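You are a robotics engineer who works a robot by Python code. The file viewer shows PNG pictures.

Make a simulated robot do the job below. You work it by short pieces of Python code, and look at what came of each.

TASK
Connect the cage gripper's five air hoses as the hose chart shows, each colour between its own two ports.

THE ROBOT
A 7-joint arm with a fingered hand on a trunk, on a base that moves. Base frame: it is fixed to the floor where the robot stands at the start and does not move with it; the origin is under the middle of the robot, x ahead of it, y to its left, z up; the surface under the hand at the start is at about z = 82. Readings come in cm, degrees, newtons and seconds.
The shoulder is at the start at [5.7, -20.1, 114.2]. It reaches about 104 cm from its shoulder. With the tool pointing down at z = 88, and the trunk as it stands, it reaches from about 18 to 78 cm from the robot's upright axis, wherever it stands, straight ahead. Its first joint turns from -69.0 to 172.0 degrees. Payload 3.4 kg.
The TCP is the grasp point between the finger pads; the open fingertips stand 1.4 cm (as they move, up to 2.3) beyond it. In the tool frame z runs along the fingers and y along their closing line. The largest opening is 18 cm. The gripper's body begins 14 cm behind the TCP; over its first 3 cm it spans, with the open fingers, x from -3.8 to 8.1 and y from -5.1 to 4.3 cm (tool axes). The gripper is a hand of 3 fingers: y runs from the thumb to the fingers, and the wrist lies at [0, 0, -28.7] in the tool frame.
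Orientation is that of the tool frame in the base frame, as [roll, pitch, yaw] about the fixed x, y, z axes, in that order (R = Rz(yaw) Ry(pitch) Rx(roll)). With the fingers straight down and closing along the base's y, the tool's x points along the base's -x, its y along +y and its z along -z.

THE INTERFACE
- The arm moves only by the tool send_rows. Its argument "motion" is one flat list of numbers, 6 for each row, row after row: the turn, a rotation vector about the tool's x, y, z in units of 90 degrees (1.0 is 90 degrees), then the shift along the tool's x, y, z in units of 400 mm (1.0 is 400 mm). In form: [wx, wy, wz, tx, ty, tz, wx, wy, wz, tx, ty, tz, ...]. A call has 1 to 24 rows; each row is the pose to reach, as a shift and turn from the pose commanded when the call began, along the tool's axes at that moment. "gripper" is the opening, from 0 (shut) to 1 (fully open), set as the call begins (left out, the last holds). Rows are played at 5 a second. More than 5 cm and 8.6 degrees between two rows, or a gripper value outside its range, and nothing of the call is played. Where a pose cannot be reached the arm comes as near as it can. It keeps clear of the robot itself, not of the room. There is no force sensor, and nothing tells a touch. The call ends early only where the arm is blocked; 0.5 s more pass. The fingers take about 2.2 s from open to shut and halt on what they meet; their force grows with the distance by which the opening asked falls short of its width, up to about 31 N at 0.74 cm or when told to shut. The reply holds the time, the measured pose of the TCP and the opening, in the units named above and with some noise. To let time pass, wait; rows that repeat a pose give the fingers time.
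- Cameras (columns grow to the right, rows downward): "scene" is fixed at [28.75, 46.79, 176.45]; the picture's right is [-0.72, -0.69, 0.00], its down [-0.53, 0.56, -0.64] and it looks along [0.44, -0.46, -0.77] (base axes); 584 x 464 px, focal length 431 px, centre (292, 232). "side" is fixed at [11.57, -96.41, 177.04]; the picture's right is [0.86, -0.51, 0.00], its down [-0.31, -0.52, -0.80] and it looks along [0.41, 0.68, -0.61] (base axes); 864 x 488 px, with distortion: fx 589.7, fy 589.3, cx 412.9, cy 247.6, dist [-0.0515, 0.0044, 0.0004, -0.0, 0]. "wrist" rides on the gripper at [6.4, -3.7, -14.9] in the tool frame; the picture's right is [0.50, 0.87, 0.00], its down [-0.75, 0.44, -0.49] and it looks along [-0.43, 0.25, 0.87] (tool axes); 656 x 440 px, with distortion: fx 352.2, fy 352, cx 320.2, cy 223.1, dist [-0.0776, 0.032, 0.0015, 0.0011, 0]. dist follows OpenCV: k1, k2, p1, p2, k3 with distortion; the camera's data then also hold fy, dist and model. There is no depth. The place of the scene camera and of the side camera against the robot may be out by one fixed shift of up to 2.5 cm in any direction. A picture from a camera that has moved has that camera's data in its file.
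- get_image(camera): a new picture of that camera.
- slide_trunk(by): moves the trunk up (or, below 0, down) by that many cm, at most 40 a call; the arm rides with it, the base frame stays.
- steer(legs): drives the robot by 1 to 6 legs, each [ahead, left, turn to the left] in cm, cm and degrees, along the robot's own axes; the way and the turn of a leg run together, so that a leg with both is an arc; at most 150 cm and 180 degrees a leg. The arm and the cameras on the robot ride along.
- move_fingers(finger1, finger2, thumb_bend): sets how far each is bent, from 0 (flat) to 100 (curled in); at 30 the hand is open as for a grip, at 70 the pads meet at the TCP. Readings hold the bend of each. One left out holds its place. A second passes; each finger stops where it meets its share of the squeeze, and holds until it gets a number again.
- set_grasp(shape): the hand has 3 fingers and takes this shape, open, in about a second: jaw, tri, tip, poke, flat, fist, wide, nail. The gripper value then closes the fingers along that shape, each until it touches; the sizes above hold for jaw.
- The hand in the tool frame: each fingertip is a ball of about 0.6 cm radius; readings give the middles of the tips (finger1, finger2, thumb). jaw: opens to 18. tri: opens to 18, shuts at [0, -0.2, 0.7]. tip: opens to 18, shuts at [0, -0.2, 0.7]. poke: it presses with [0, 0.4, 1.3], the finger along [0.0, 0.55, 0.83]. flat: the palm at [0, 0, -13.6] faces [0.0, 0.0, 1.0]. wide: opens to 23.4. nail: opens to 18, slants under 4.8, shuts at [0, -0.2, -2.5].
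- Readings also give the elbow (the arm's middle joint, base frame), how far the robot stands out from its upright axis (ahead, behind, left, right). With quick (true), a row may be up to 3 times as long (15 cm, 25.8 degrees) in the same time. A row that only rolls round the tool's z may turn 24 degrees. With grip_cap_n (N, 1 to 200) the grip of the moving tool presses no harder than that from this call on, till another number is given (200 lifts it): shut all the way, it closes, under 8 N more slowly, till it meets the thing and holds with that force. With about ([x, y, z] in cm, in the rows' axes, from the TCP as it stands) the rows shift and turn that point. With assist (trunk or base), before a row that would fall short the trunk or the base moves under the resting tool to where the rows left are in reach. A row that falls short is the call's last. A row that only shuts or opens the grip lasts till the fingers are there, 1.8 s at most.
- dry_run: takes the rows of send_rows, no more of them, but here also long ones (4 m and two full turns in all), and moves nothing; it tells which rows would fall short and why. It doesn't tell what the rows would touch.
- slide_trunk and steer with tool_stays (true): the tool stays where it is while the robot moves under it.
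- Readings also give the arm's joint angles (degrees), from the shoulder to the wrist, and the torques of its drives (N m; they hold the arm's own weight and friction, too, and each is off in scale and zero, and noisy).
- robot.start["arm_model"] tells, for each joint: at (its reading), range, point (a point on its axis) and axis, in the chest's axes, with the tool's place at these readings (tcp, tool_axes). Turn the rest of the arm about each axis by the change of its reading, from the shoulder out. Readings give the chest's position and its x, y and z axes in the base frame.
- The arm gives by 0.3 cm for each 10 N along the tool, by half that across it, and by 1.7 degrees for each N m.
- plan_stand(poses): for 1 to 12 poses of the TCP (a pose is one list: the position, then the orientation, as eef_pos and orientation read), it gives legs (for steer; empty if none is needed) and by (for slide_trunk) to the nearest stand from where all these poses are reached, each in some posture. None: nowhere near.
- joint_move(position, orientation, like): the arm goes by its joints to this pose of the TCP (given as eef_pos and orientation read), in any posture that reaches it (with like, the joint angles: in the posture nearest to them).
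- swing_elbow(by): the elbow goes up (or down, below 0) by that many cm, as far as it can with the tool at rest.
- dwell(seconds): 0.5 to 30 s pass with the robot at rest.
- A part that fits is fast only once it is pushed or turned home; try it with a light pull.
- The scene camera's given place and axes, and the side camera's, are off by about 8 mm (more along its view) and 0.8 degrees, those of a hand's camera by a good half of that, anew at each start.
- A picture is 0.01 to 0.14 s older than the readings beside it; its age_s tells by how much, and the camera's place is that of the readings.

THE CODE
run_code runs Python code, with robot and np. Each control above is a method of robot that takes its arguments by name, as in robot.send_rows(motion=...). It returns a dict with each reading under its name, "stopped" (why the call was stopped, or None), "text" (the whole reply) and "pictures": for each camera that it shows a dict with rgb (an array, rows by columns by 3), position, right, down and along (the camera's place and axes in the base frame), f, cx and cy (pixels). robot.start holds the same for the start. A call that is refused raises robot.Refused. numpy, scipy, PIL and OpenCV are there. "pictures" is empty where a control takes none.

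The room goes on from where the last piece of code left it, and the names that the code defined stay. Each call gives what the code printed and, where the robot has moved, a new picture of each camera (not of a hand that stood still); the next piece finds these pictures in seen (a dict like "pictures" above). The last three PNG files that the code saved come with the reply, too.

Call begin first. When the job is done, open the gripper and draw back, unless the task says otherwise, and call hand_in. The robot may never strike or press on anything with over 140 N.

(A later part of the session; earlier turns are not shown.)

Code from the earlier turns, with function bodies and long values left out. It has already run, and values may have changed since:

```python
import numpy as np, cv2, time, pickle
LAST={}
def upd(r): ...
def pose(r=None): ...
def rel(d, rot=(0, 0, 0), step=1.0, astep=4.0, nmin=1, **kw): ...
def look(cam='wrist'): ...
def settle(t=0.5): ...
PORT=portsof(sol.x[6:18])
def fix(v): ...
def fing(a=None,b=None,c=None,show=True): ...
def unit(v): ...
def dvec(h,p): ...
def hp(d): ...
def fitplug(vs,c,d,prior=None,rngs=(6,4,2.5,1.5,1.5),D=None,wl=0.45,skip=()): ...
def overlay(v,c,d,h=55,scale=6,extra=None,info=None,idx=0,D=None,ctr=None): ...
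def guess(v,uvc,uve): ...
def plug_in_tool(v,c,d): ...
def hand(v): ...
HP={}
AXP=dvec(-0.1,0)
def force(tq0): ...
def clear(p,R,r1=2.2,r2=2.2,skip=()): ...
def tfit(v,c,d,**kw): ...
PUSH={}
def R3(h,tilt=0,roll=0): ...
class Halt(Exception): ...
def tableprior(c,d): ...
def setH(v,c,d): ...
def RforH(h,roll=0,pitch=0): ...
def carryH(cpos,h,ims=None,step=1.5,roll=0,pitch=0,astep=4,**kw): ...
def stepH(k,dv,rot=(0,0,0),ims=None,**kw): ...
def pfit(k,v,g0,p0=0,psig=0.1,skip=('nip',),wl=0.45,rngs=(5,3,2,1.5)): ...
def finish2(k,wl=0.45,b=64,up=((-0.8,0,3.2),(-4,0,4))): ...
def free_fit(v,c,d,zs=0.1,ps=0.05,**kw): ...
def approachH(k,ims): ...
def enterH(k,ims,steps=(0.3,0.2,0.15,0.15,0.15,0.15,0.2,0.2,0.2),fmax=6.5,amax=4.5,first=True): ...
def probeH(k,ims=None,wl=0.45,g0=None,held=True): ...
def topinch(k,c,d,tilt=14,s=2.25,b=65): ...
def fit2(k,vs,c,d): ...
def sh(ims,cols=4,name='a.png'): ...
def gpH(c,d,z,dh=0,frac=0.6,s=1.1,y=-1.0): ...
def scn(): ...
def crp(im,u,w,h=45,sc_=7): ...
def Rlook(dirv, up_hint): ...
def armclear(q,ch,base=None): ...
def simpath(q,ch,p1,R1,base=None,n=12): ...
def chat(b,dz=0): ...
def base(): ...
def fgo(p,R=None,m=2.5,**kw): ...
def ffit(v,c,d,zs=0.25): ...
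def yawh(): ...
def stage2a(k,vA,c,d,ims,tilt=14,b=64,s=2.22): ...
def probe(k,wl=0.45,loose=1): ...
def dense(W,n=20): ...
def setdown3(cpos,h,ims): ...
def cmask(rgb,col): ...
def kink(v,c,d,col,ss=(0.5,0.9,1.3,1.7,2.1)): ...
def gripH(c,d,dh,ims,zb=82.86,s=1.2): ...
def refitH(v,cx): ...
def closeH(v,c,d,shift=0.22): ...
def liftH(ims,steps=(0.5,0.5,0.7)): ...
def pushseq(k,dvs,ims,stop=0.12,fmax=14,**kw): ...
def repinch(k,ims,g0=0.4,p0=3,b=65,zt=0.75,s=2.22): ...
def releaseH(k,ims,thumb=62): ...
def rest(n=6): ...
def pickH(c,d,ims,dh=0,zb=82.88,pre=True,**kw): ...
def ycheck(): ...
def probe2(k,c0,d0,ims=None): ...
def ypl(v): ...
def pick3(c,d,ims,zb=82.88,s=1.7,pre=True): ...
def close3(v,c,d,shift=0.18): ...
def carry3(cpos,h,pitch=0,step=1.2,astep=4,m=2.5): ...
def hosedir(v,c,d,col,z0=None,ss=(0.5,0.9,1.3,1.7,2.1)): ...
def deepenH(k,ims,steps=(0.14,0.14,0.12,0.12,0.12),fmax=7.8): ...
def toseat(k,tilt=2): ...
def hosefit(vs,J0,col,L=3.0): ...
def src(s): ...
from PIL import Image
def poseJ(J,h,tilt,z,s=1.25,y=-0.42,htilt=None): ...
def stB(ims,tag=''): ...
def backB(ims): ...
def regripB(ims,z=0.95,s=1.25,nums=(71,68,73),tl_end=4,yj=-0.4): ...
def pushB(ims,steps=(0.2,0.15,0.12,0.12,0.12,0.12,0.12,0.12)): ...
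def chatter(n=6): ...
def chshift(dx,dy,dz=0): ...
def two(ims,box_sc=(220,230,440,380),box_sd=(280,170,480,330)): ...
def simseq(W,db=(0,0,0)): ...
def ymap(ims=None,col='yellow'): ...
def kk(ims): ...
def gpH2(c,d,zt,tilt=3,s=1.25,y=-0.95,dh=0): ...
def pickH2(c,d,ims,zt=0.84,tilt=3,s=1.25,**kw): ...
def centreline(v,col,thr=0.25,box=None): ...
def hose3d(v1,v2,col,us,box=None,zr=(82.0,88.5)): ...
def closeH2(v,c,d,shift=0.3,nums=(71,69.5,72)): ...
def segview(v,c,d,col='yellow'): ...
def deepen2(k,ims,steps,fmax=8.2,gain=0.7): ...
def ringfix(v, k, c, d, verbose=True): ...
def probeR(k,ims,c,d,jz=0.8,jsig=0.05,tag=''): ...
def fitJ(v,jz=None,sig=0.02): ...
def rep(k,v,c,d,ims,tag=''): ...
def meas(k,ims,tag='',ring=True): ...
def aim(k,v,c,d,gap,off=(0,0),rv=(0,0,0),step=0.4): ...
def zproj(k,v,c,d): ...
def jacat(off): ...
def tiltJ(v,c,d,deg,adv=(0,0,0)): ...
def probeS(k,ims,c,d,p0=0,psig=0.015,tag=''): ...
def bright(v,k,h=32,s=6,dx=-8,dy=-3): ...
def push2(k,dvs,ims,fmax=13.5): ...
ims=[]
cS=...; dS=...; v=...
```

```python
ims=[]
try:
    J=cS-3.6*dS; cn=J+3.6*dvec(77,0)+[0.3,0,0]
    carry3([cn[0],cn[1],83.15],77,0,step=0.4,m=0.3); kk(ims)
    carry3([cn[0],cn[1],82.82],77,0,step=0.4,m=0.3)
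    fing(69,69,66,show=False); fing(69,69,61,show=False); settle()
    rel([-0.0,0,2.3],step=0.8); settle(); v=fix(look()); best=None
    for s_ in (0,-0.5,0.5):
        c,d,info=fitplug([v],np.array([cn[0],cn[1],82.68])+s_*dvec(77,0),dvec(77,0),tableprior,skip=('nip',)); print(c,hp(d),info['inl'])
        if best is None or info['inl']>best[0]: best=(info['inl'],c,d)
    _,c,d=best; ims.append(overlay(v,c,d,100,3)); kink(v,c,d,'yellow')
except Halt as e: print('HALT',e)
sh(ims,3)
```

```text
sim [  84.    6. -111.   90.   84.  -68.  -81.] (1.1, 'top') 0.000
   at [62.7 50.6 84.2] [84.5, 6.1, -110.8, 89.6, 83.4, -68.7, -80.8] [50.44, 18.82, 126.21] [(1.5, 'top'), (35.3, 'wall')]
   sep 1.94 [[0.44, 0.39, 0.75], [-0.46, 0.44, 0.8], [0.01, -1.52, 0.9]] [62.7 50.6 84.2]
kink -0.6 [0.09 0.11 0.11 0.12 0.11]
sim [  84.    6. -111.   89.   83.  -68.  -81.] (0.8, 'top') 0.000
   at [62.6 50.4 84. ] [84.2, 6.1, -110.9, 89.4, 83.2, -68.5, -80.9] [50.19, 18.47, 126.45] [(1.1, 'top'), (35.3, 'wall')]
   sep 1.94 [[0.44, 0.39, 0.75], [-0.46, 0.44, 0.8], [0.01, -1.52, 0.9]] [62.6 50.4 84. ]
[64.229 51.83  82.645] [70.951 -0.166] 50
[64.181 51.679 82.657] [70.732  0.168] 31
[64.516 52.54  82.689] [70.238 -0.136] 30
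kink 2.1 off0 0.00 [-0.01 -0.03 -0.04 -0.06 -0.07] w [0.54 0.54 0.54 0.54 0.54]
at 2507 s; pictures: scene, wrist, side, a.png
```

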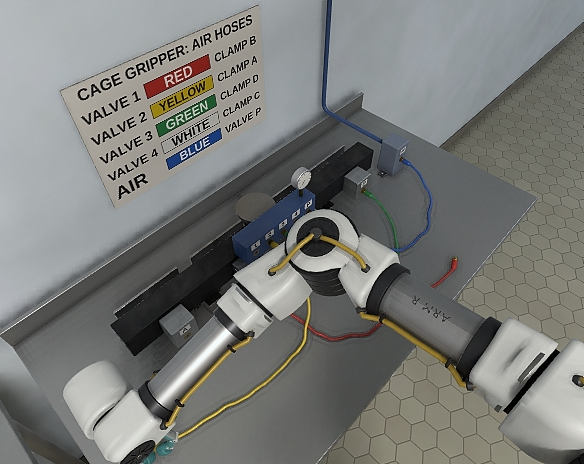

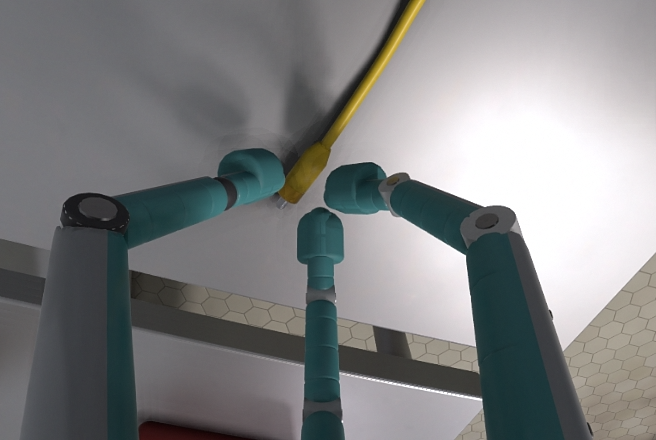

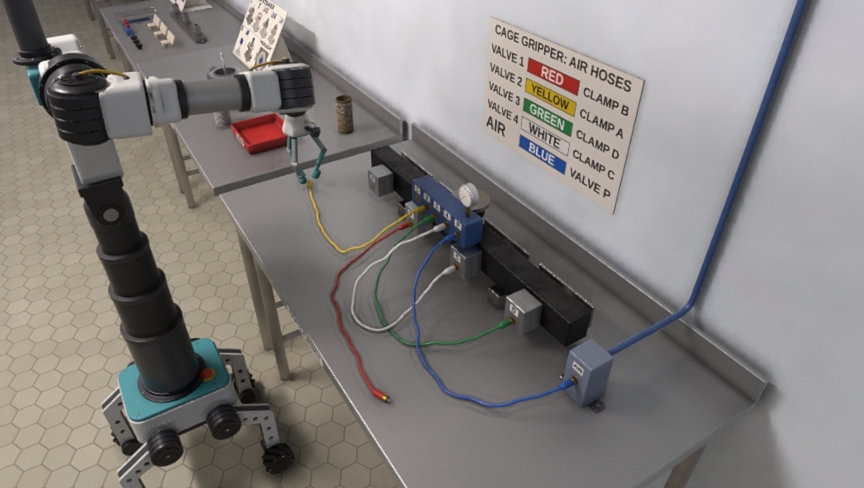

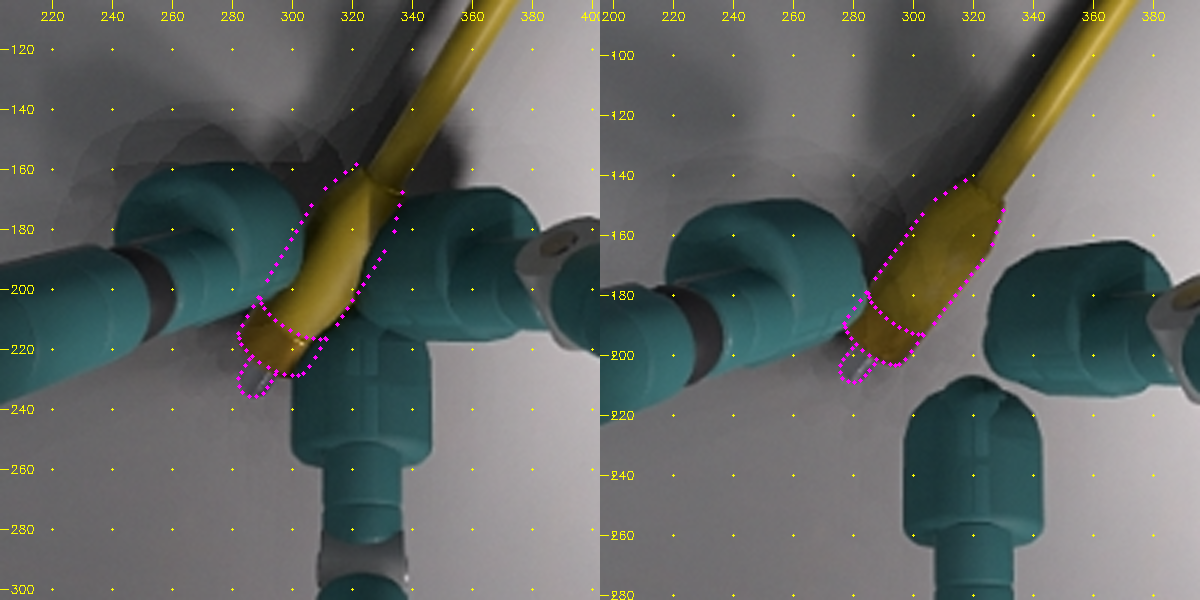

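```python
ims=[]
try:
    v,c,d=pickH2(c,d,ims,zt=0.84,tilt=0,s=1.32)
    a,b=plug_in_tool(v,c,d); Jt=a-3.6*b; t,R=hand(v); e=np.array([Jt[0]+1.32,0,min(0.12,max(0,Jt[2]-0.85))]); print('adjust',e)
    if np.abs(e).max()>0.05:
        rel(R@e,step=0.2); settle(); v=fix(look()); c,d=tfit(v,c,d,rngs=(3,2,1.5)); a,b=plug_in_tool(v,c,d); print('J',a-3.6*b,hand(v)[0])
    v,c,d=closeH2(v,c,d); ims.append(overlay(v,c,d,50,3))
    v,c,d=liftH(ims); chatter(3)
except Halt as e: print('HALT',e)
sh([cv2.resize(i,(400,400)) for i in ims],3)
```

```text
clear [(12.63, 'clampA', 42), (13.06, 'beam', 42), (26.74, 'clampB', 49)]
table plug [64.305 51.781 82.716] [71.323 -0.468] inl 57 59
table plug [64.317 51.715 82.645] [71.312 -0.405] inl 58 60
  J in tool [-1.35 -0.92  1.78] [-1.    -0.002  0.009] tcp [61.86 47.31 84.45] F [0. 0. 0.] [ 0.77  0.46  0.71 -0.85  0.4   0.72  0.01 -2.36  0.72]
table plug [64.275 51.856 82.653] [71.19  -0.117] inl 59 60
  J in tool [-1.36 -0.94  0.98] [-1.    -0.003  0.004] tcp [61.79 47.46 83.63] F [-0.1 -0.1  0.1] [ 0.77  0.46  0.71 -0.85  0.4   0.72  0.01 -2.36  0.72]
table plug [64.279 51.911 82.612] [71.197 -0.179] inl 55 57
  J in tool [-1.3  -0.97  0.86] [-1.    -0.004  0.005] tcp [61.79 47.58 83.48] F [-0.1  0.1  0.2] [ 0.77  0.46  0.71 -0.85  0.4   0.72  0.01 -2.36  0.72]
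adjust [0.024 0.    0.007]
(71, 69.5, 72) [[0.38, 0.51, 0.57], [-0.83, 0.68, 0.84], [0.07, -0.9, 0.75]] [70.0, 68.0, 69.0] None
[[0.38, 0.51, 0.57], [-0.83, 0.68, 0.84], [0.07, -0.9, 0.75]] sep 1.50
table plug [63.794 51.99  82.685] [70.223 -0.01 ] inl 49 51
  grip in tool [-4.958 -0.209  0.879] [-1.    -0.021  0.002] joint [-1.358 -0.135  0.871]
t 2517.8 in hand c [-4.9  -0.14  1.15] jt [-1.31 -0.15  0.88] yaw/tilt 0.2 4.3 | world [63.82 51.99 82.93] hp [71.6 -4.2] inl 49 51 sep 1.50
t 2520.7 in hand c [-4.88 -0.15  1.11] jt [-1.29 -0.14  0.86] yaw/tilt -0.1 4.0 | world [63.73 51.97 83.48] hp [71.3 -3.9] inl 47 50 sep 1.50
t 2522.2 in hand c [-4.9  -0.15  1.13] jt [-1.31 -0.13  0.87] yaw/tilt -0.3 4.2 | world [63.87 52.   84.16] hp [71.2 -4.1] inl 47 50 sep 1.50
   chatter sd [0. 0. 0. 0. 0. 0. 0. 0. 0.]
at 2524 s; pictures: scene, wrist, side, a.png
```

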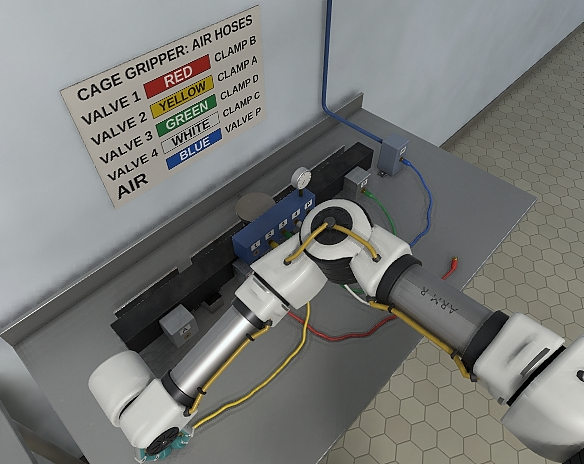

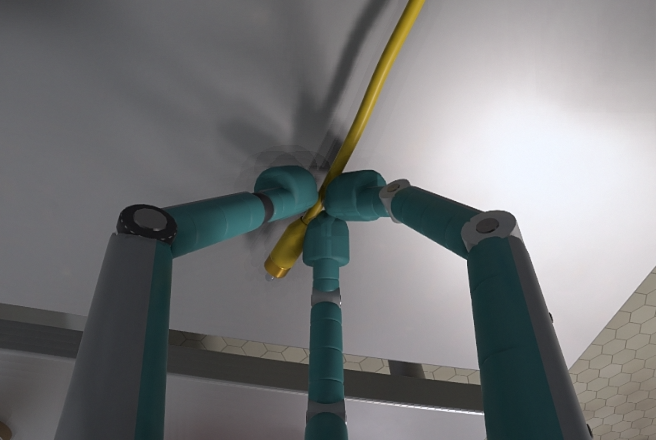

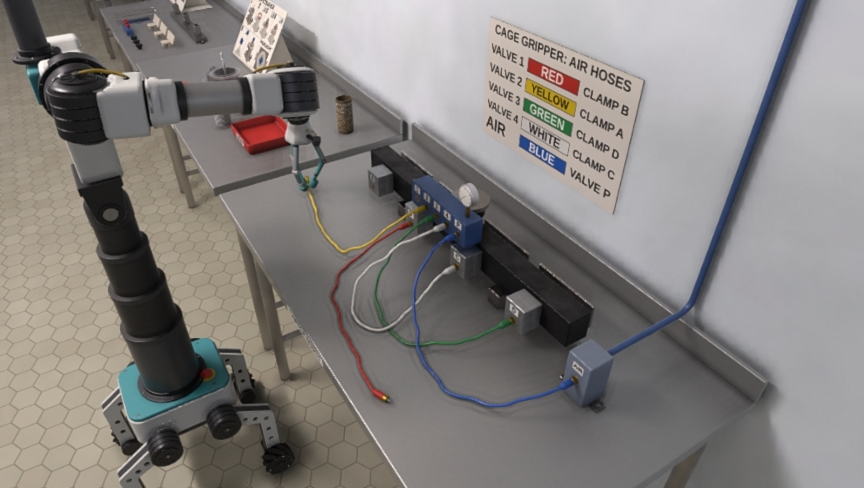

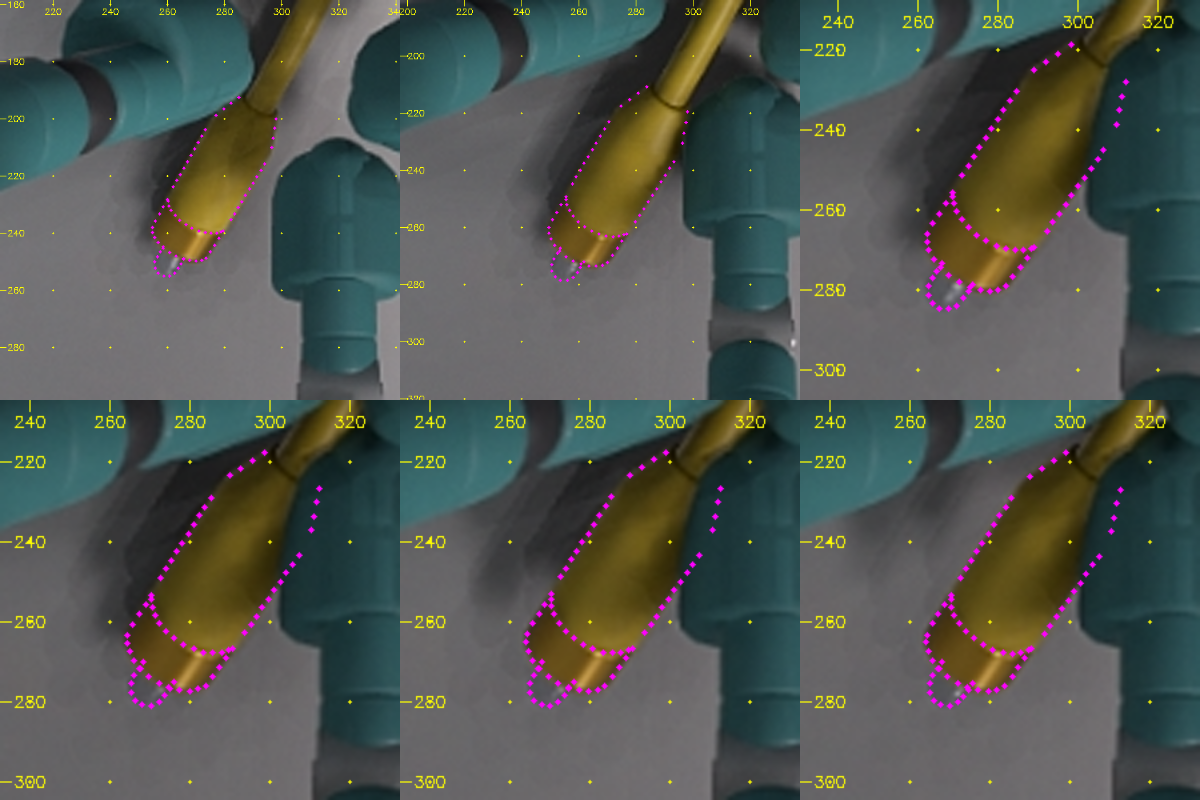

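```python
ims=[]
try:
    v,c,d=carryH([67,46,88],50,ims,step=1.0,astep=3)
    v,c,d=carryH([69.5,39,88.5],25,ims,step=1.0,astep=3)
    v,c,d=carryH([71,33,88],3,ims,step=1.0,astep=3)
except Halt as e: print('HALT',e)
sh(ims,3)
```

```text
t 2525.9 in hand c [-4.87 -0.15  1.08] jt [-1.27 -0.12  0.88] yaw/tilt -0.5 3.1 | world [66.83 45.97 88.1 ] hp [49.9  0.7] inl 48 51 sep 1.50
t 2528.4 in hand c [-4.8  -0.14  0.99] jt [-1.2  -0.08  0.89] yaw/tilt -1.0 1.6 | world [69.37 38.96 88.49] hp [24.4  1.5] inl 51 51 sep 1.54
t 2530.7 in hand c [-4.89 -0.05  1.16] jt [-1.3  -0.09  0.89] yaw/tilt 0.6 4.4 | world [71.03 33.16 87.83] hp [ 5.  -2.5] inl 47 51 sep 1.54
at 2531 s; pictures: scene, wrist, side, a.png
```

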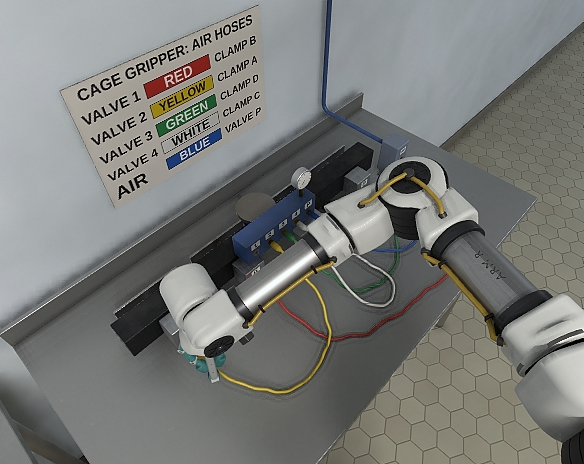

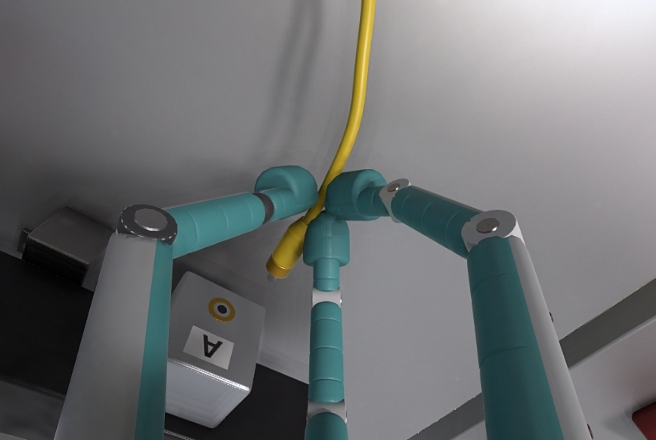

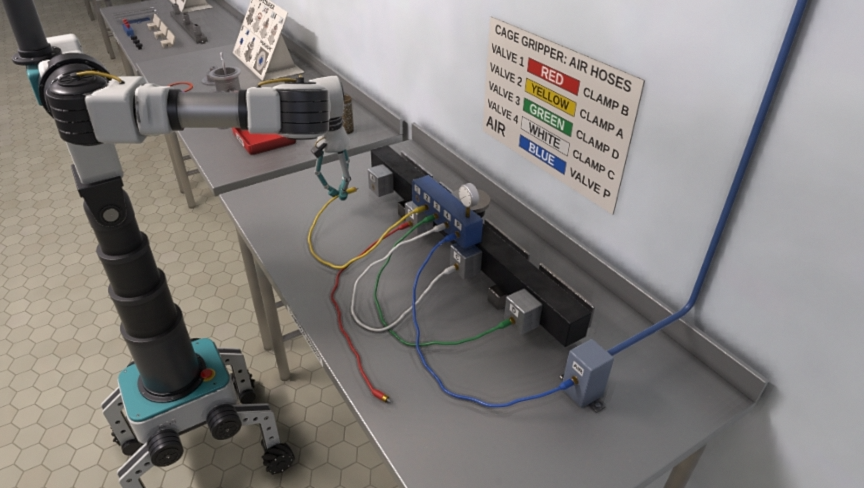

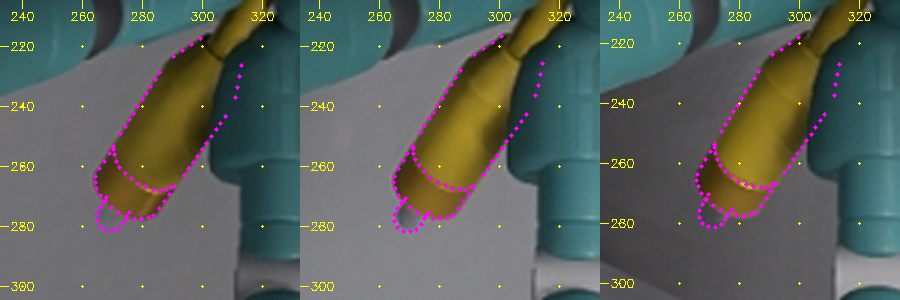

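```python
def levelrv(d):
    ax=np.cross(d,AXP); return unit(ax)*np.degrees(np.arcsin(np.linalg.norm(ax)))
def touchcal(k,ims,yo=0.75):
    PUSH['tq0']=np.array(LAST['joint torques']); v,c,d=meas(k,[],ring=False)
    aim(k,v,c,d,2.3,(yo,0),levelrv(d),step=0.7); v,c,d=meas(k,ims)
    aim(k,v,c,d,1.5,(yo,0),levelrv(d) if np.abs(hp(d)).max()>1.5 else (0,0,0)); PUSH['tq0']=np.array(LAST['joint torques']); v,c,d=meas(k,ims)
    for i in range(9):
        rel([0.12,0,0],step=0.25); settle(); v,c,d=meas(k,ims if PUSH['gap']<1.15 else [])
        if PUSH['F']>1.3: break
    r=c+0.74*d-np.array(v['position']); r=r/r[0]; bias=r*(PUSH['gap']-1.04); print('bias (true-est)',bias,clear(*pose())[:2])
    return v,c,d,bias
ims=[]
try:
    v,c,d,bias=touchcal('A',ims)
except Halt as e: print('HALT',e)
sh(ims,4)
```

```text
gap 4.97 ball off [1.16 0.31] hp [ 4.8 -2.3] F [0. 0. 0.] c [-4.87 -0.06  1.14] J [-1.28 -0.09  0.87] tips [ 0.48  0.61  0.58 -0.83  0.68  0.84  0.07 -0.9   0.75] tcp [66.11 32.84 88.83] tilt 1.9
 gap 2.21 ball off [ 0.74 -0.13] hp [ 0.7 -1.5] F [-0.   0.2  1. ] c [-4.92  0.    1.24] J [-1.34 -0.09  0.87] tips [ 0.48  0.61  0.58 -0.83  0.68  0.84  0.07 -0.9   0.75] tcp [68.76 32.85 88.26] tilt 4.4
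 gap 1.46 ball off [ 0.78 -0.02] hp [ 0.9 -1.7] F [0. 0. 0.] c [-4.93  0.    1.25] J [-1.35 -0.1   0.87] tips [ 0.48  0.61  0.58 -0.83  0.68  0.84  0.07 -0.9   0.75] tcp [69.5  32.88 88.4 ] tilt 4.3
 gap 1.35 ball off [ 0.82 -0.04] hp [ 0.7 -1.3] F [-0.   0.1 -0.3] c [-4.91 -0.01  1.23] J [-1.33 -0.09  0.88] tips [ 0.48  0.61  0.58 -0.83  0.68  0.84  0.07 -0.9   0.75] tcp [69.63 32.93 88.35] tilt 4.3
 gap 1.24 ball off [0.74 0.01] hp [ 0.9 -2.1] F [-0.1  0.  -0.1] c [-4.94  0.    1.28] J [-1.37 -0.1   0.87] tips [ 0.48  0.61  0.58 -0.83  0.68  0.84  0.07 -0.9   0.75] tcp [69.71 32.84 88.45] tilt 4.3
 gap 1.17 ball off [0.77 0.04] hp [ 0.7 -1.5] F [-0.   0.2 -0.5] c [-4.92 -0.    1.24] J [-1.34 -0.09  0.87] tips [ 0.48  0.61  0.58 -0.83  0.68  0.84  0.07 -0.9   0.75] tcp [69.81 32.88 88.44] tilt 4.3
 gap 0.94 ball off [ 0.76 -0.04] hp [ 0.6 -1.4] F [-0.2  0.2 -0.1] c [-4.92 -0.01  1.23] J [-1.33 -0.09  0.87] tips [ 0.48  0.61  0.58 -0.83  0.68  0.84  0.07 -0.9   0.75] tcp [70.04 32.88 88.35] tilt 4.3
 gap 0.84 ball off [ 0.75 -0.1 ] hp [ 1.  -2.7] F [ 0.1  0.4 -0.7] c [-4.97  0.01  1.31] J [-1.4  -0.1   0.87] tips [ 0.48  0.61  0.58 -0.83  0.68  0.84  0.07 -0.9   0.75] tcp [70.07 32.84 88.39] tilt 4.3
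 gap 0.75 ball off [ 0.77 -0.17] hp [ 0.6 -3.2] F [1.  0.2 0.2] c [-4.97 -0.01  1.34] J [-1.4  -0.1   0.87] tips [ 0.48  0.61  0.58 -0.83  0.68  0.84  0.07 -0.9   0.75] tcp [70.16 32.9  88.35] tilt 4.2
 gap 0.83 ball off [ 0.74 -0.06] hp [ 0.5 -3. ] F [2.9 0.4 0.2] c [-4.9  -0.01  1.33] J [-1.33 -0.09  0.87] tips [ 0.48  0.61  0.58 -0.83  0.68  0.84  0.07 -0.9   0.75] tcp [70.15 32.87 88.45] tilt 4.2
bias (true-est) [-0.21  -0.06   0.236] [(1.57, 'clampA', 22), (6.46, 'beam', 25)]
at 2542 s; pictures: scene, wrist, side, a.png
```

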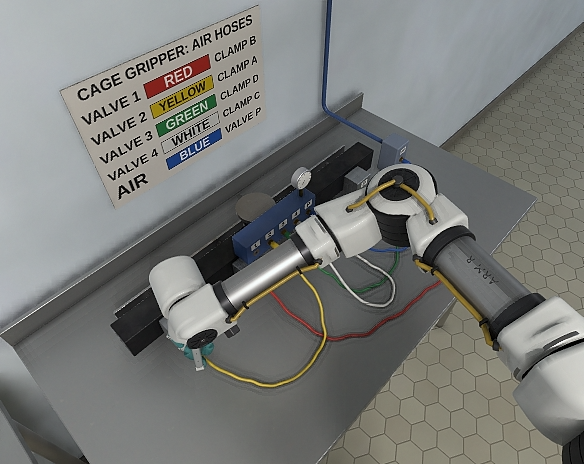

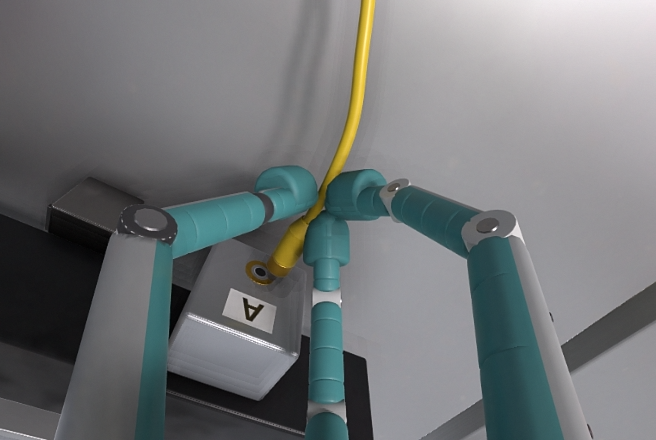

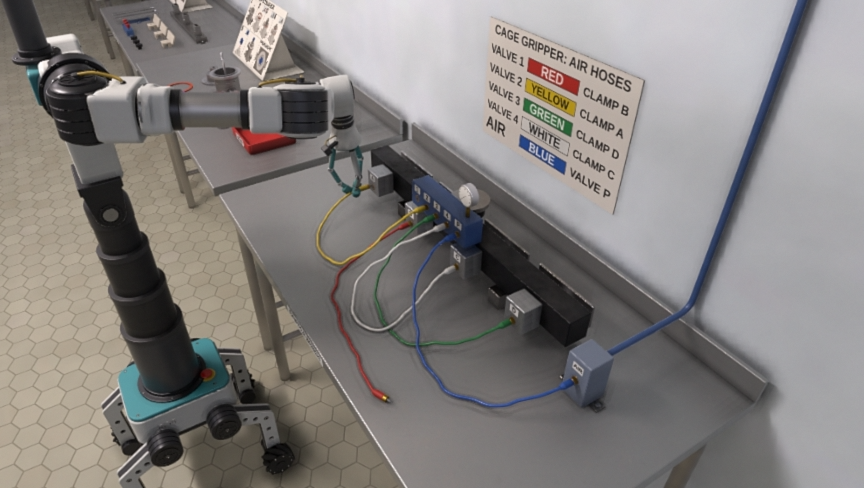

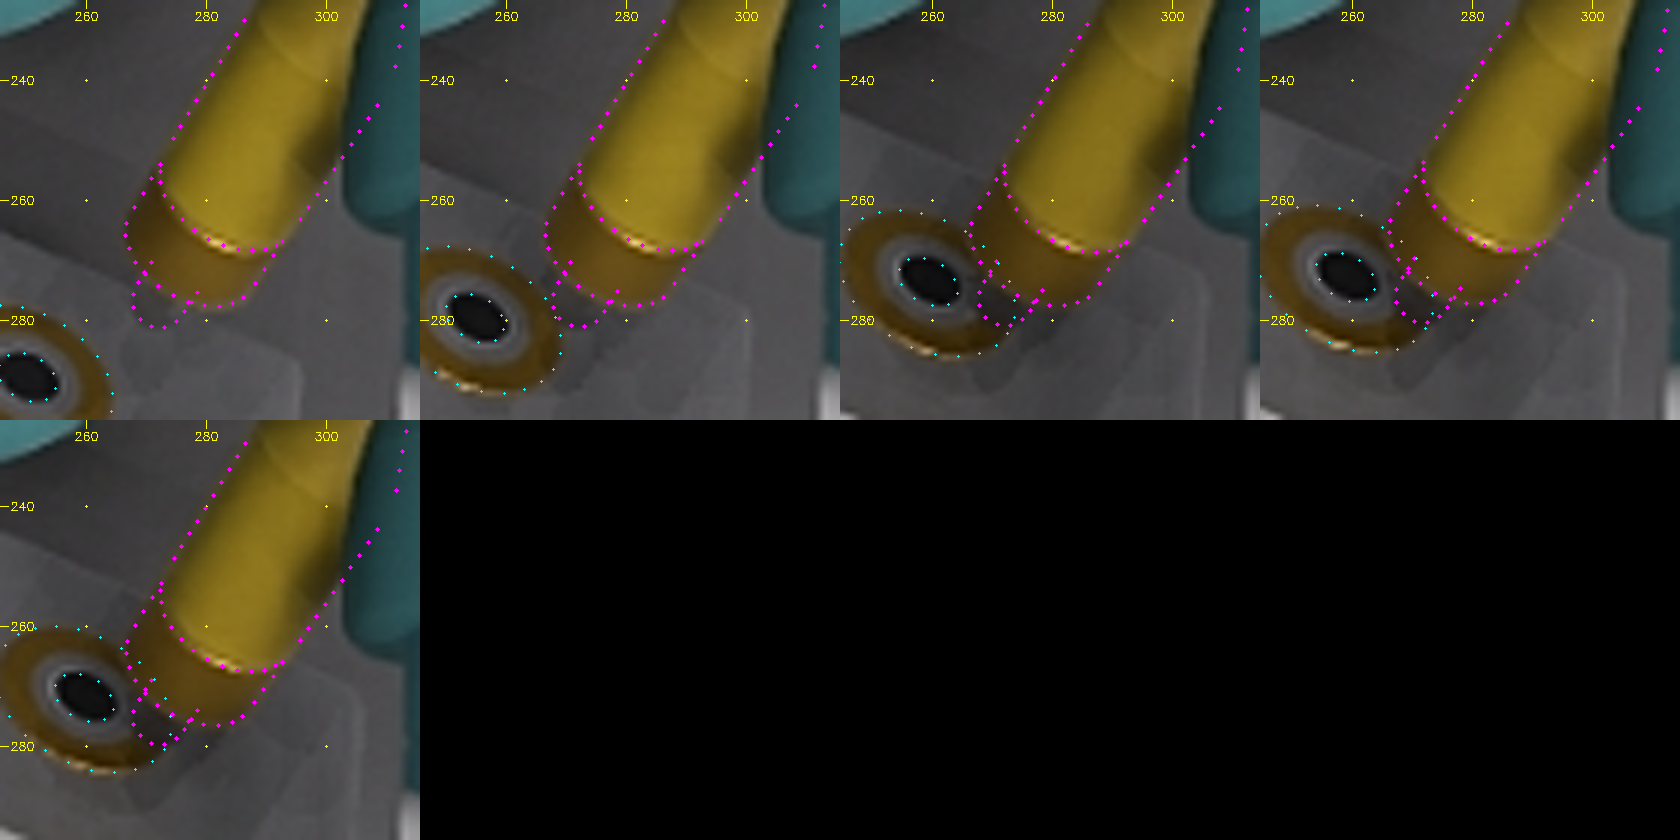

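```python
def feed(k,ims,off,fmax=2.0):
    off=np.array(off)
    rel([-0.6,0,0],step=0.3); settle(); v,c,d=meas(k,[])
    aim(k,v,c,d,1.3,off); v,c,d=meas(k,ims)
    aim(k,v,c,d,1.08,off); v,c,d=meas(k,ims)
    PUSH['tq0']=np.array(LAST['joint torques'])
    for i in range(6):
        o=PUSH['off']-off if PUSH['gap']>0.92 else np.zeros(2)
        rel([0.13,-0.6*o[0],-0.6*o[1]],step=0.25); settle(); v,c,d=meas(k,ims); zproj(k,v,c,d)
        if PUSH['F']>fmax: break
    return v,c,d
ims=[]
try:
    v,c,d=feed('A',ims,(0.05,-0.18))
    for i in range(2):
        rel([0.13,np.clip(np.radians(PUSH['hp'][0])*2,-0.08,0.08),0],step=0.25); settle(); v,c,d=meas('A',ims); zproj('A',v,c,d)
        if PUSH['F']>4.2: break
except Halt as e: print('HALT',e)
sh(ims,4)
```

```text
gap 1.18 ball off [ 0.75 -0.15] hp [ 0.7 -2.5] F [-0.2  0.1 -0.1] c [-4.96 -0.02  1.3 ] J [-1.39 -0.11  0.87] tips [ 0.48  0.61  0.58 -0.83  0.68  0.84  0.07 -0.9   0.75] tcp [69.75 32.88 88.32] tilt 4.3
 gap 1.38 ball off [0.04 0.01] hp [ 0.1 -1.4] F [-0.1  0.3 -0.4] c [-4.91 -0.04  1.23] J [-1.33 -0.1   0.87] tips [ 0.48  0.61  0.58 -0.83  0.68  0.84  0.07 -0.9   0.75] tcp [69.6  32.2  88.41] tilt 4.3
 gap 1.06 ball off [ 0.06 -0.27] hp [ 0.2 -1.5] F [-0.   0.  -0.5] c [-4.91 -0.03  1.24] J [-1.33 -0.09  0.88] tips [ 0.48  0.61  0.58 -0.83  0.68  0.84  0.07 -0.9   0.75] tcp [69.92 32.21 88.13] tilt 4.3
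 gap 0.83 ball off [ 0.05 -0.3 ] hp [ 0.7 -3.3] F [-0.1  0.1  0.3] c [-4.99 -0.01  1.34] J [-1.42 -0.09  0.87] tips [ 0.48  0.61  0.58 -0.83  0.68  0.84  0.07 -0.9   0.75] tcp [70.07 32.16 88.23] tilt 4.2
      on-axis gap 1.11, y -0.03
 gap 0.85 ball off [ 0.04 -0.27] hp [ 0.7 -2.8] F [-0.  -0.   0.6] c [-4.98 -0.01  1.32] J [-1.41 -0.1   0.87] tips [ 0.48  0.61  0.58 -0.83  0.68  0.84  0.07 -0.9   0.75] tcp [70.06 32.16 88.23] tilt 4.2
      on-axis gap 1.09, y -0.03
 gap 0.68 ball off [ 0.07 -0.34] hp [ 1.1 -2.4] F [1.5 0.2 0.2] c [-4.95  0.02  1.3 ] J [-1.38 -0.1   0.87] tips [ 0.48  0.61  0.58 -0.83  0.68  0.84  0.07 -0.9   0.75] tcp [70.25 32.16 88.13] tilt 4.3
      on-axis gap 0.98, y -0.01
 gap 0.60 ball off [ 0.09 -0.34] hp [ 1.  -3.6] F [2.8 0.2 0.3] c [-4.95  0.01  1.36] J [-1.39 -0.1   0.87] tips [ 0.48  0.61  0.58 -0.83  0.68  0.84  0.07 -0.9   0.75] tcp [70.34 32.19 88.22] tilt 4.2
      on-axis gap 0.90, y 0.01
 gap 0.57 ball off [ 0.08 -0.33] hp [ 0.9 -3.1] F [3.4 0.3 0.5] c [-4.94  0.01  1.33] J [-1.37 -0.09  0.87] tips [ 0.48  0.61  0.58 -0.83  0.68  0.84  0.07 -0.9   0.75] tcp [70.38 32.18 88.19] tilt 4.1
      on-axis gap 0.87, y -0.00
 gap 0.48 ball off [ 0.09 -0.36] hp [-0.  -3.3] F [4.6 0.1 0.6] c [-4.9  -0.06  1.34] J [-1.33 -0.1   0.87] tips [ 0.48  0.61  0.58 -0.76  0.63  0.84  0.07 -0.9   0.75] tcp [70.5  32.27 88.18] tilt 4.1
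      on-axis gap 0.80, y 0.00
at 2553 s; pictures: scene, wrist, side, a.png
```

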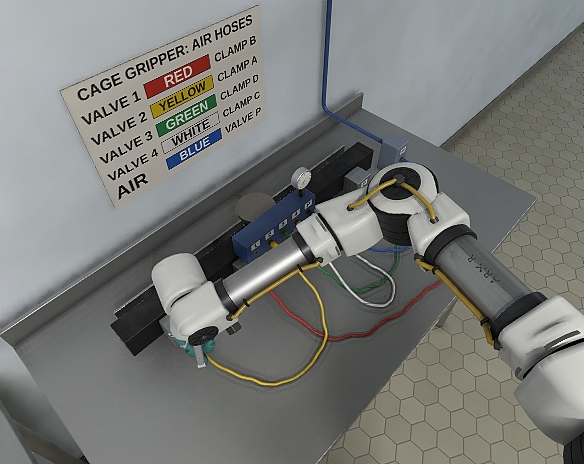

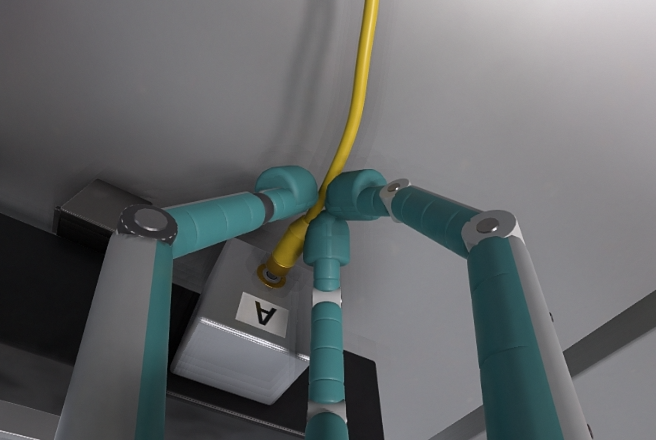

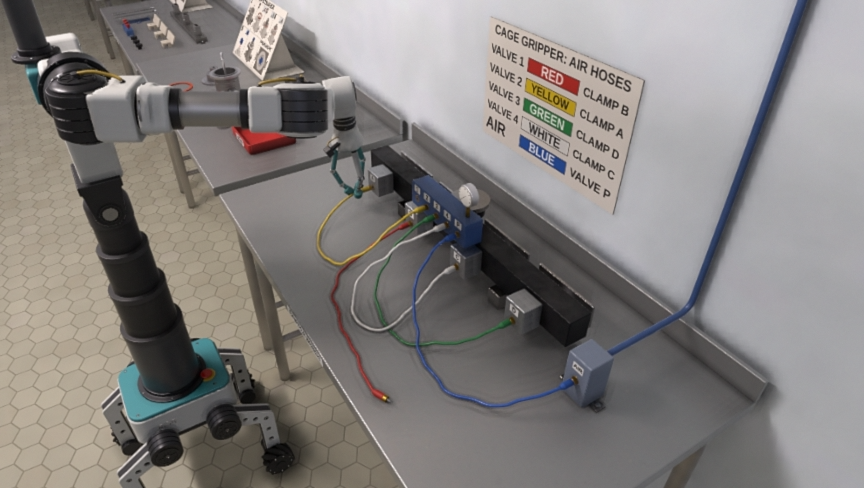

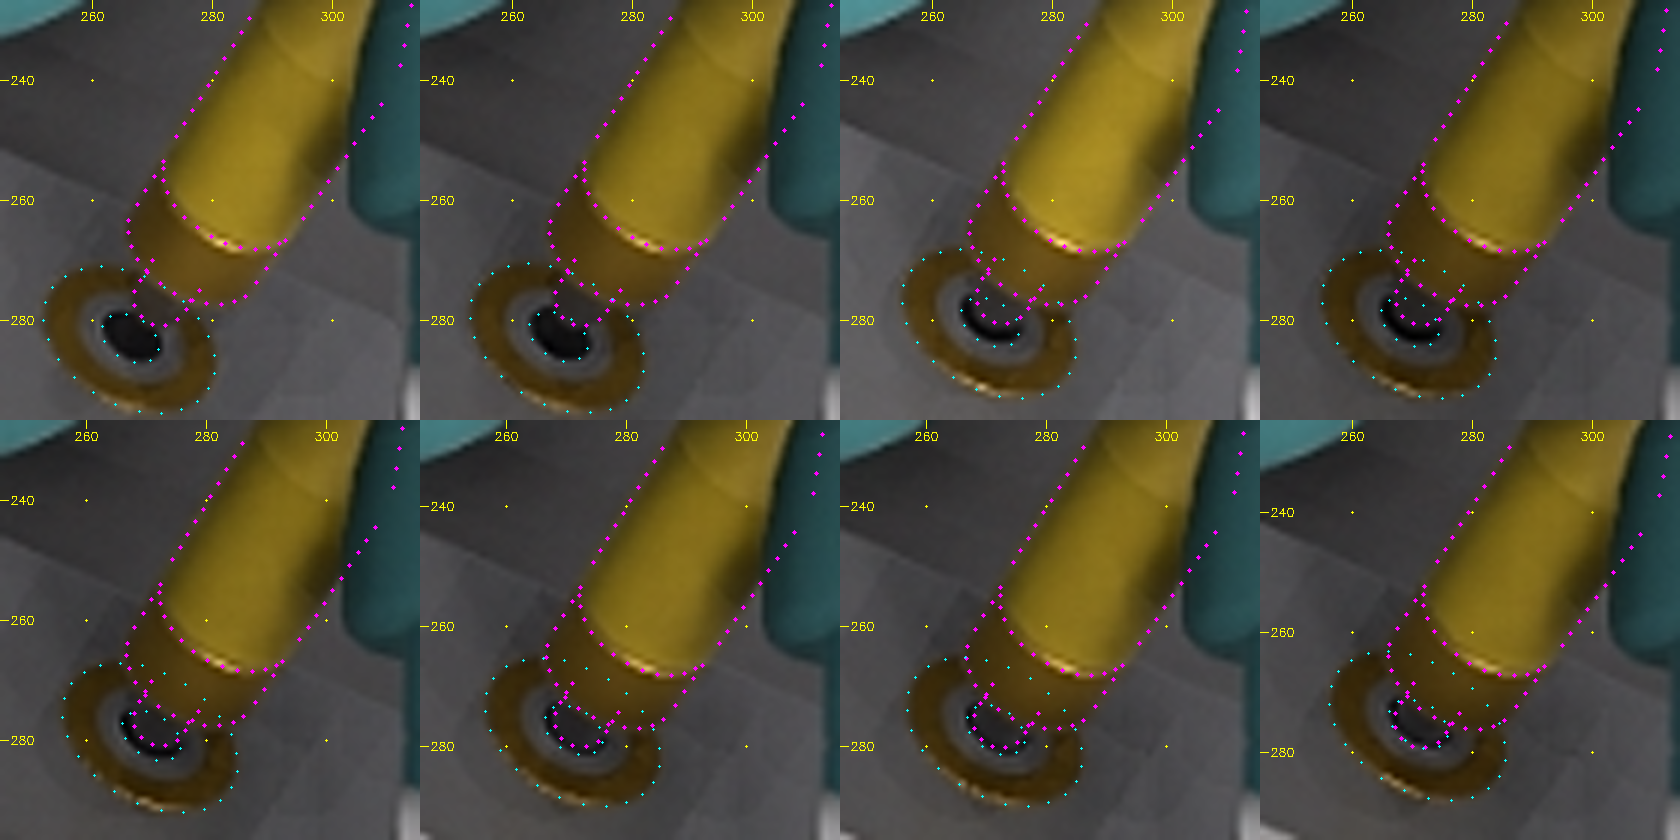

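```python
ims=[]
try:
    Fp=PUSH['F']
    for i in range(5):
        rel([0.15,np.clip(np.radians(PUSH['hp'][0]-0.7)*2.5,-0.08,0.1),0],step=0.25); settle(); v,c,d=meas('A',ims); zproj('A',v,c,d)
        if PUSH['F']>8.3 or PUSH['F']<Fp-0.3 or abs(PUSH['hp'][0])>4.5: break
        Fp=PUSH['F']
except Halt as e: print('HALT',e)
sh(ims,4)
```

```text
gap 0.41 ball off [ 0.09 -0.34] hp [ 0.7 -2.7] F [5.7 0.1 0.6] c [-4.9  -0.04  1.3 ] J [-1.33 -0.13  0.87] tips [ 0.48  0.61  0.58 -0.71  0.69  0.73  0.07 -0.9   0.75] tcp [70.58 32.24 88.16] tilt 4.1
      on-axis gap 0.71, y 0.01
 gap 0.35 ball off [ 0.08 -0.31] hp [ 1.9 -3. ] F [5.5 0.3 1.1] c [-4.85 -0.05  1.32] J [-1.28 -0.21  0.87] tips [ 0.59  0.54  0.63 -0.71  0.7   0.61  0.07 -0.9   0.75] tcp [70.69 32.22 88.21] tilt 4.0
      on-axis gap 0.63, y 0.00
 gap 0.28 ball off [ 0.1  -0.39] hp [ 1.5 -3.4] F [6.6 0.2 0.9] c [-4.8  -0.04  1.35] J [-1.23 -0.18  0.87] tips [ 0.59  0.54  0.63 -0.53  0.72  0.66  0.07 -0.9   0.75] tcp [70.81 32.24 88.16] tilt 4.1
      on-axis gap 0.63, y 0.00
 gap 0.27 ball off [ 0.1  -0.41] hp [-0.5 -3.5] F [7.8 0.2 1.1] c [-4.72 -0.11  1.34] J [-1.15 -0.12  0.87] tips [ 0.55  0.46  0.73 -0.62  0.85  0.69 -0.01 -0.81  0.78] tcp [70.9  32.33 88.16] tilt 4.0
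      on-axis gap 0.62, y 0.00
 gap 0.20 ball off [ 0.07 -0.39] hp [ 5.6 -2.6] F [ 8.8 -0.3  1.1] c [-4.66 -0.14  1.29] J [-1.1  -0.53  0.87] tips [ 0.5   0.41  0.69 -0.98  0.34  0.66  0.03 -1.02  0.83] tcp [71.04 32.25 88.12] tilt 4.0
      on-axis gap 0.54, y -0.03
at 2559 s; pictures: scene, wrist, side, a.png
```

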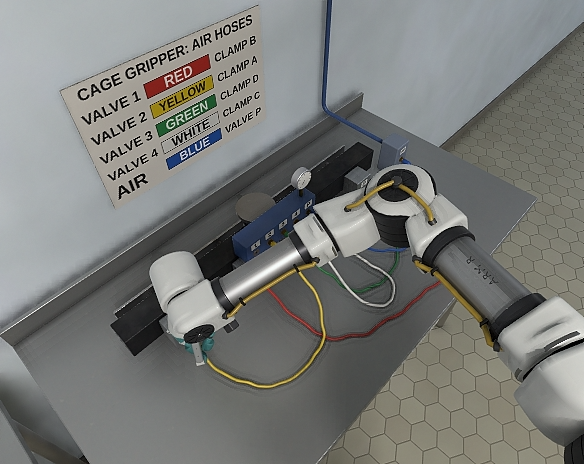

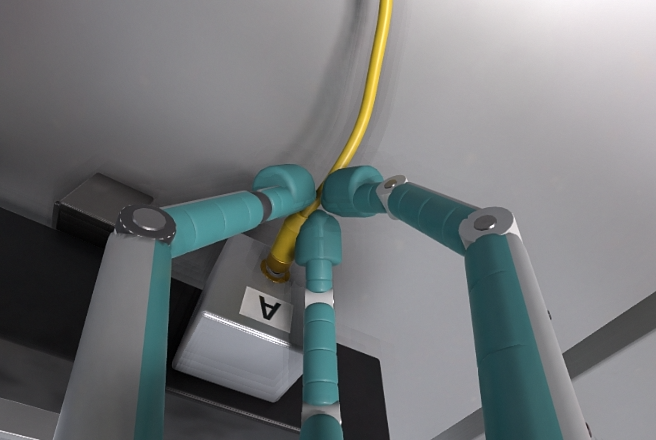

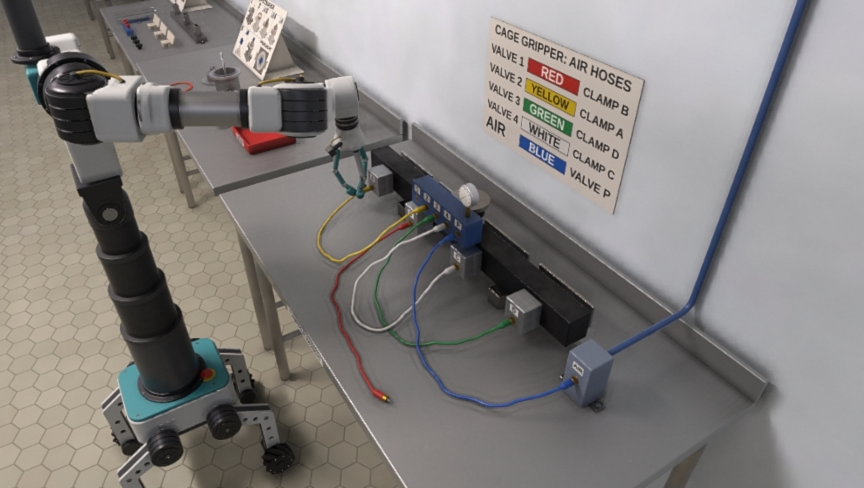

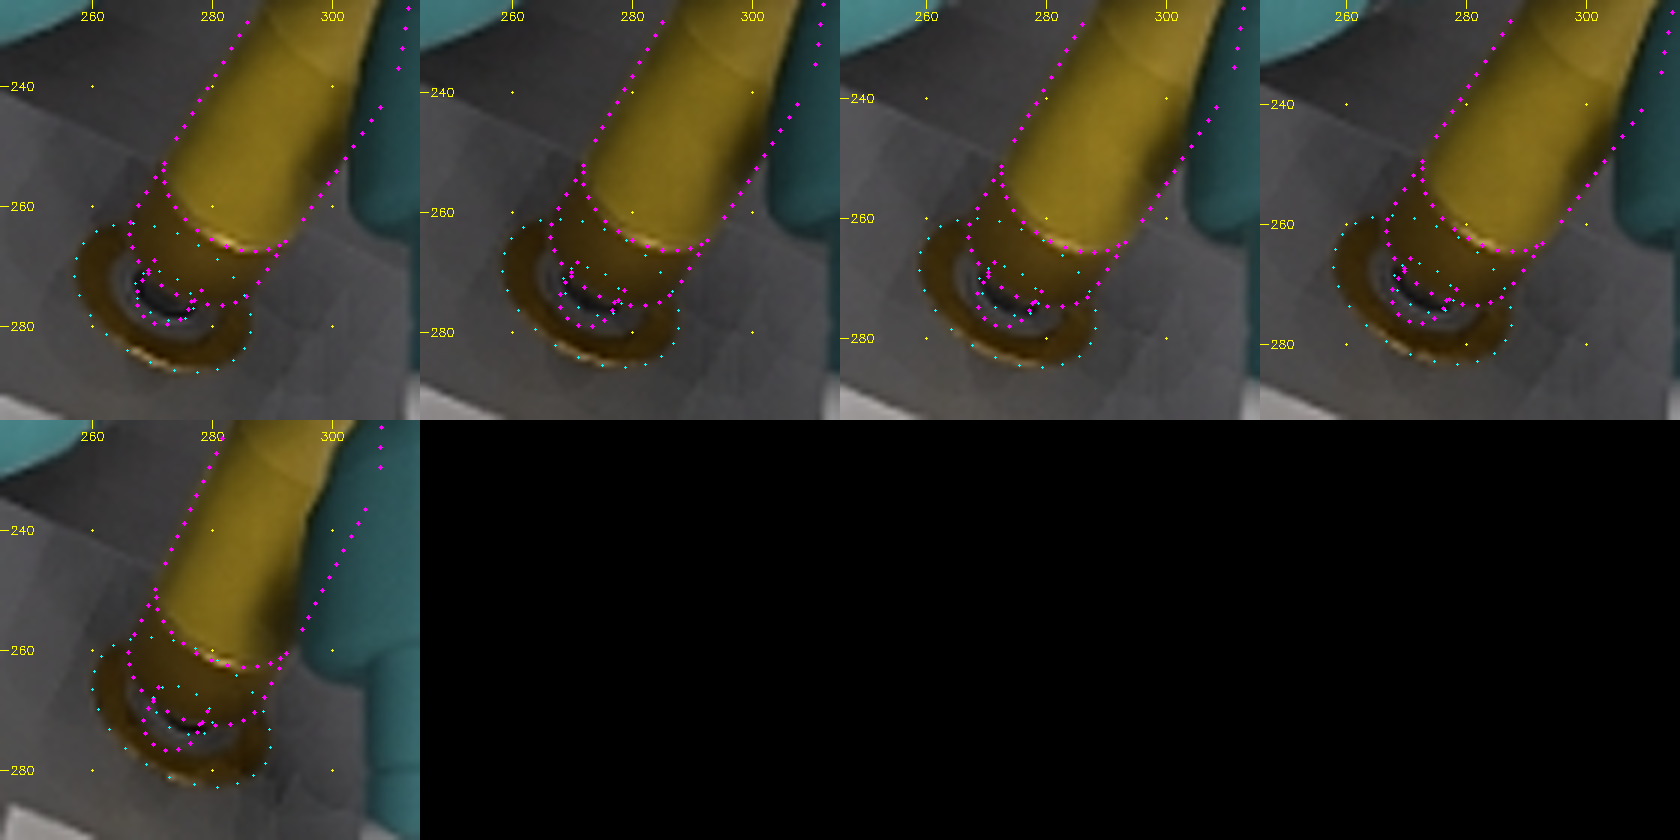

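```python
ims=[]
try:
    k='A'; c,d=PORT[k]-dvec(3,0)*0.55,dvec(3,0)
    rel([-0.25,0.1,0],step=0.25); settle()
    for i in range(8):
        F=force(PUSH['tq0'])[0]
        if F<1.4: break
        rel([-min(0.3,max(0.1,F*0.05)),0,0],step=0.25); settle()
    v,c,d=probeS(k,ims,c,d,tag='unloaded')
    fing(69,69,66,show=False); fing(69,68,62,show=False); settle(); v,c,d=probeS(k,ims,c,d,p0=4,psig=0.04,tag='open')
    rel([-0.3,0.15,0.7],step=0.4); rel([-1.5,0,2.5],step=1.0); settle(); v,c,d=probeS(k,ims,c,d,p0=4,psig=0.04,tag='up'); vA=v
except Halt as e: print('HALT',e)
sh(ims,4)
```

```text
cands [(np.float64(0.6), 35), (np.float64(0.14), 29), (np.float64(0.14), 29)]
unloaded gap 0.60 hp [ 3.  -0.1] F [ 1.4 -1.2 -0.3] J [-0.58 -0.55  0.82] inl 35 40 tips [ 0.51  0.26  0.6  -0.5   0.3   0.92 -0.01 -0.71  0.7 ] tcp [71.14 32.37 88.29] (0.8, 'clampA', 22)
     cands [(np.float64(0.49), 41), (np.float64(0.49), 41), (np.float64(0.08), 29)]
open gap 0.49 hp [2.1 5.1] F [-0.3 -0.7  0.8] J [-0.65 -0.5   1.14] inl 41 47 tips [ 0.77  0.4   0.88 -0.54  0.43  0.6  -0.01 -2.4   0.69] tcp [71.17 32.38 88.23] (0.69, 'clampA', 22)
     cands [(np.float64(0.51), 55), (np.float64(0.51), 55), (np.float64(0.08), 39)]
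up gap 0.51 hp [2.5 2.8] F [-0.1  0.4  0.2] J [-2.16 -0.63  4.2 ] inl 55 60 tips [ 0.77  0.4   0.88 -0.44  0.15  0.58 -0.01 -2.4   0.69] tcp [69.41 32.49 91.33] (3.46, 'clampA', 20)
at 2567 s; pictures: scene, wrist, side, a.png
```

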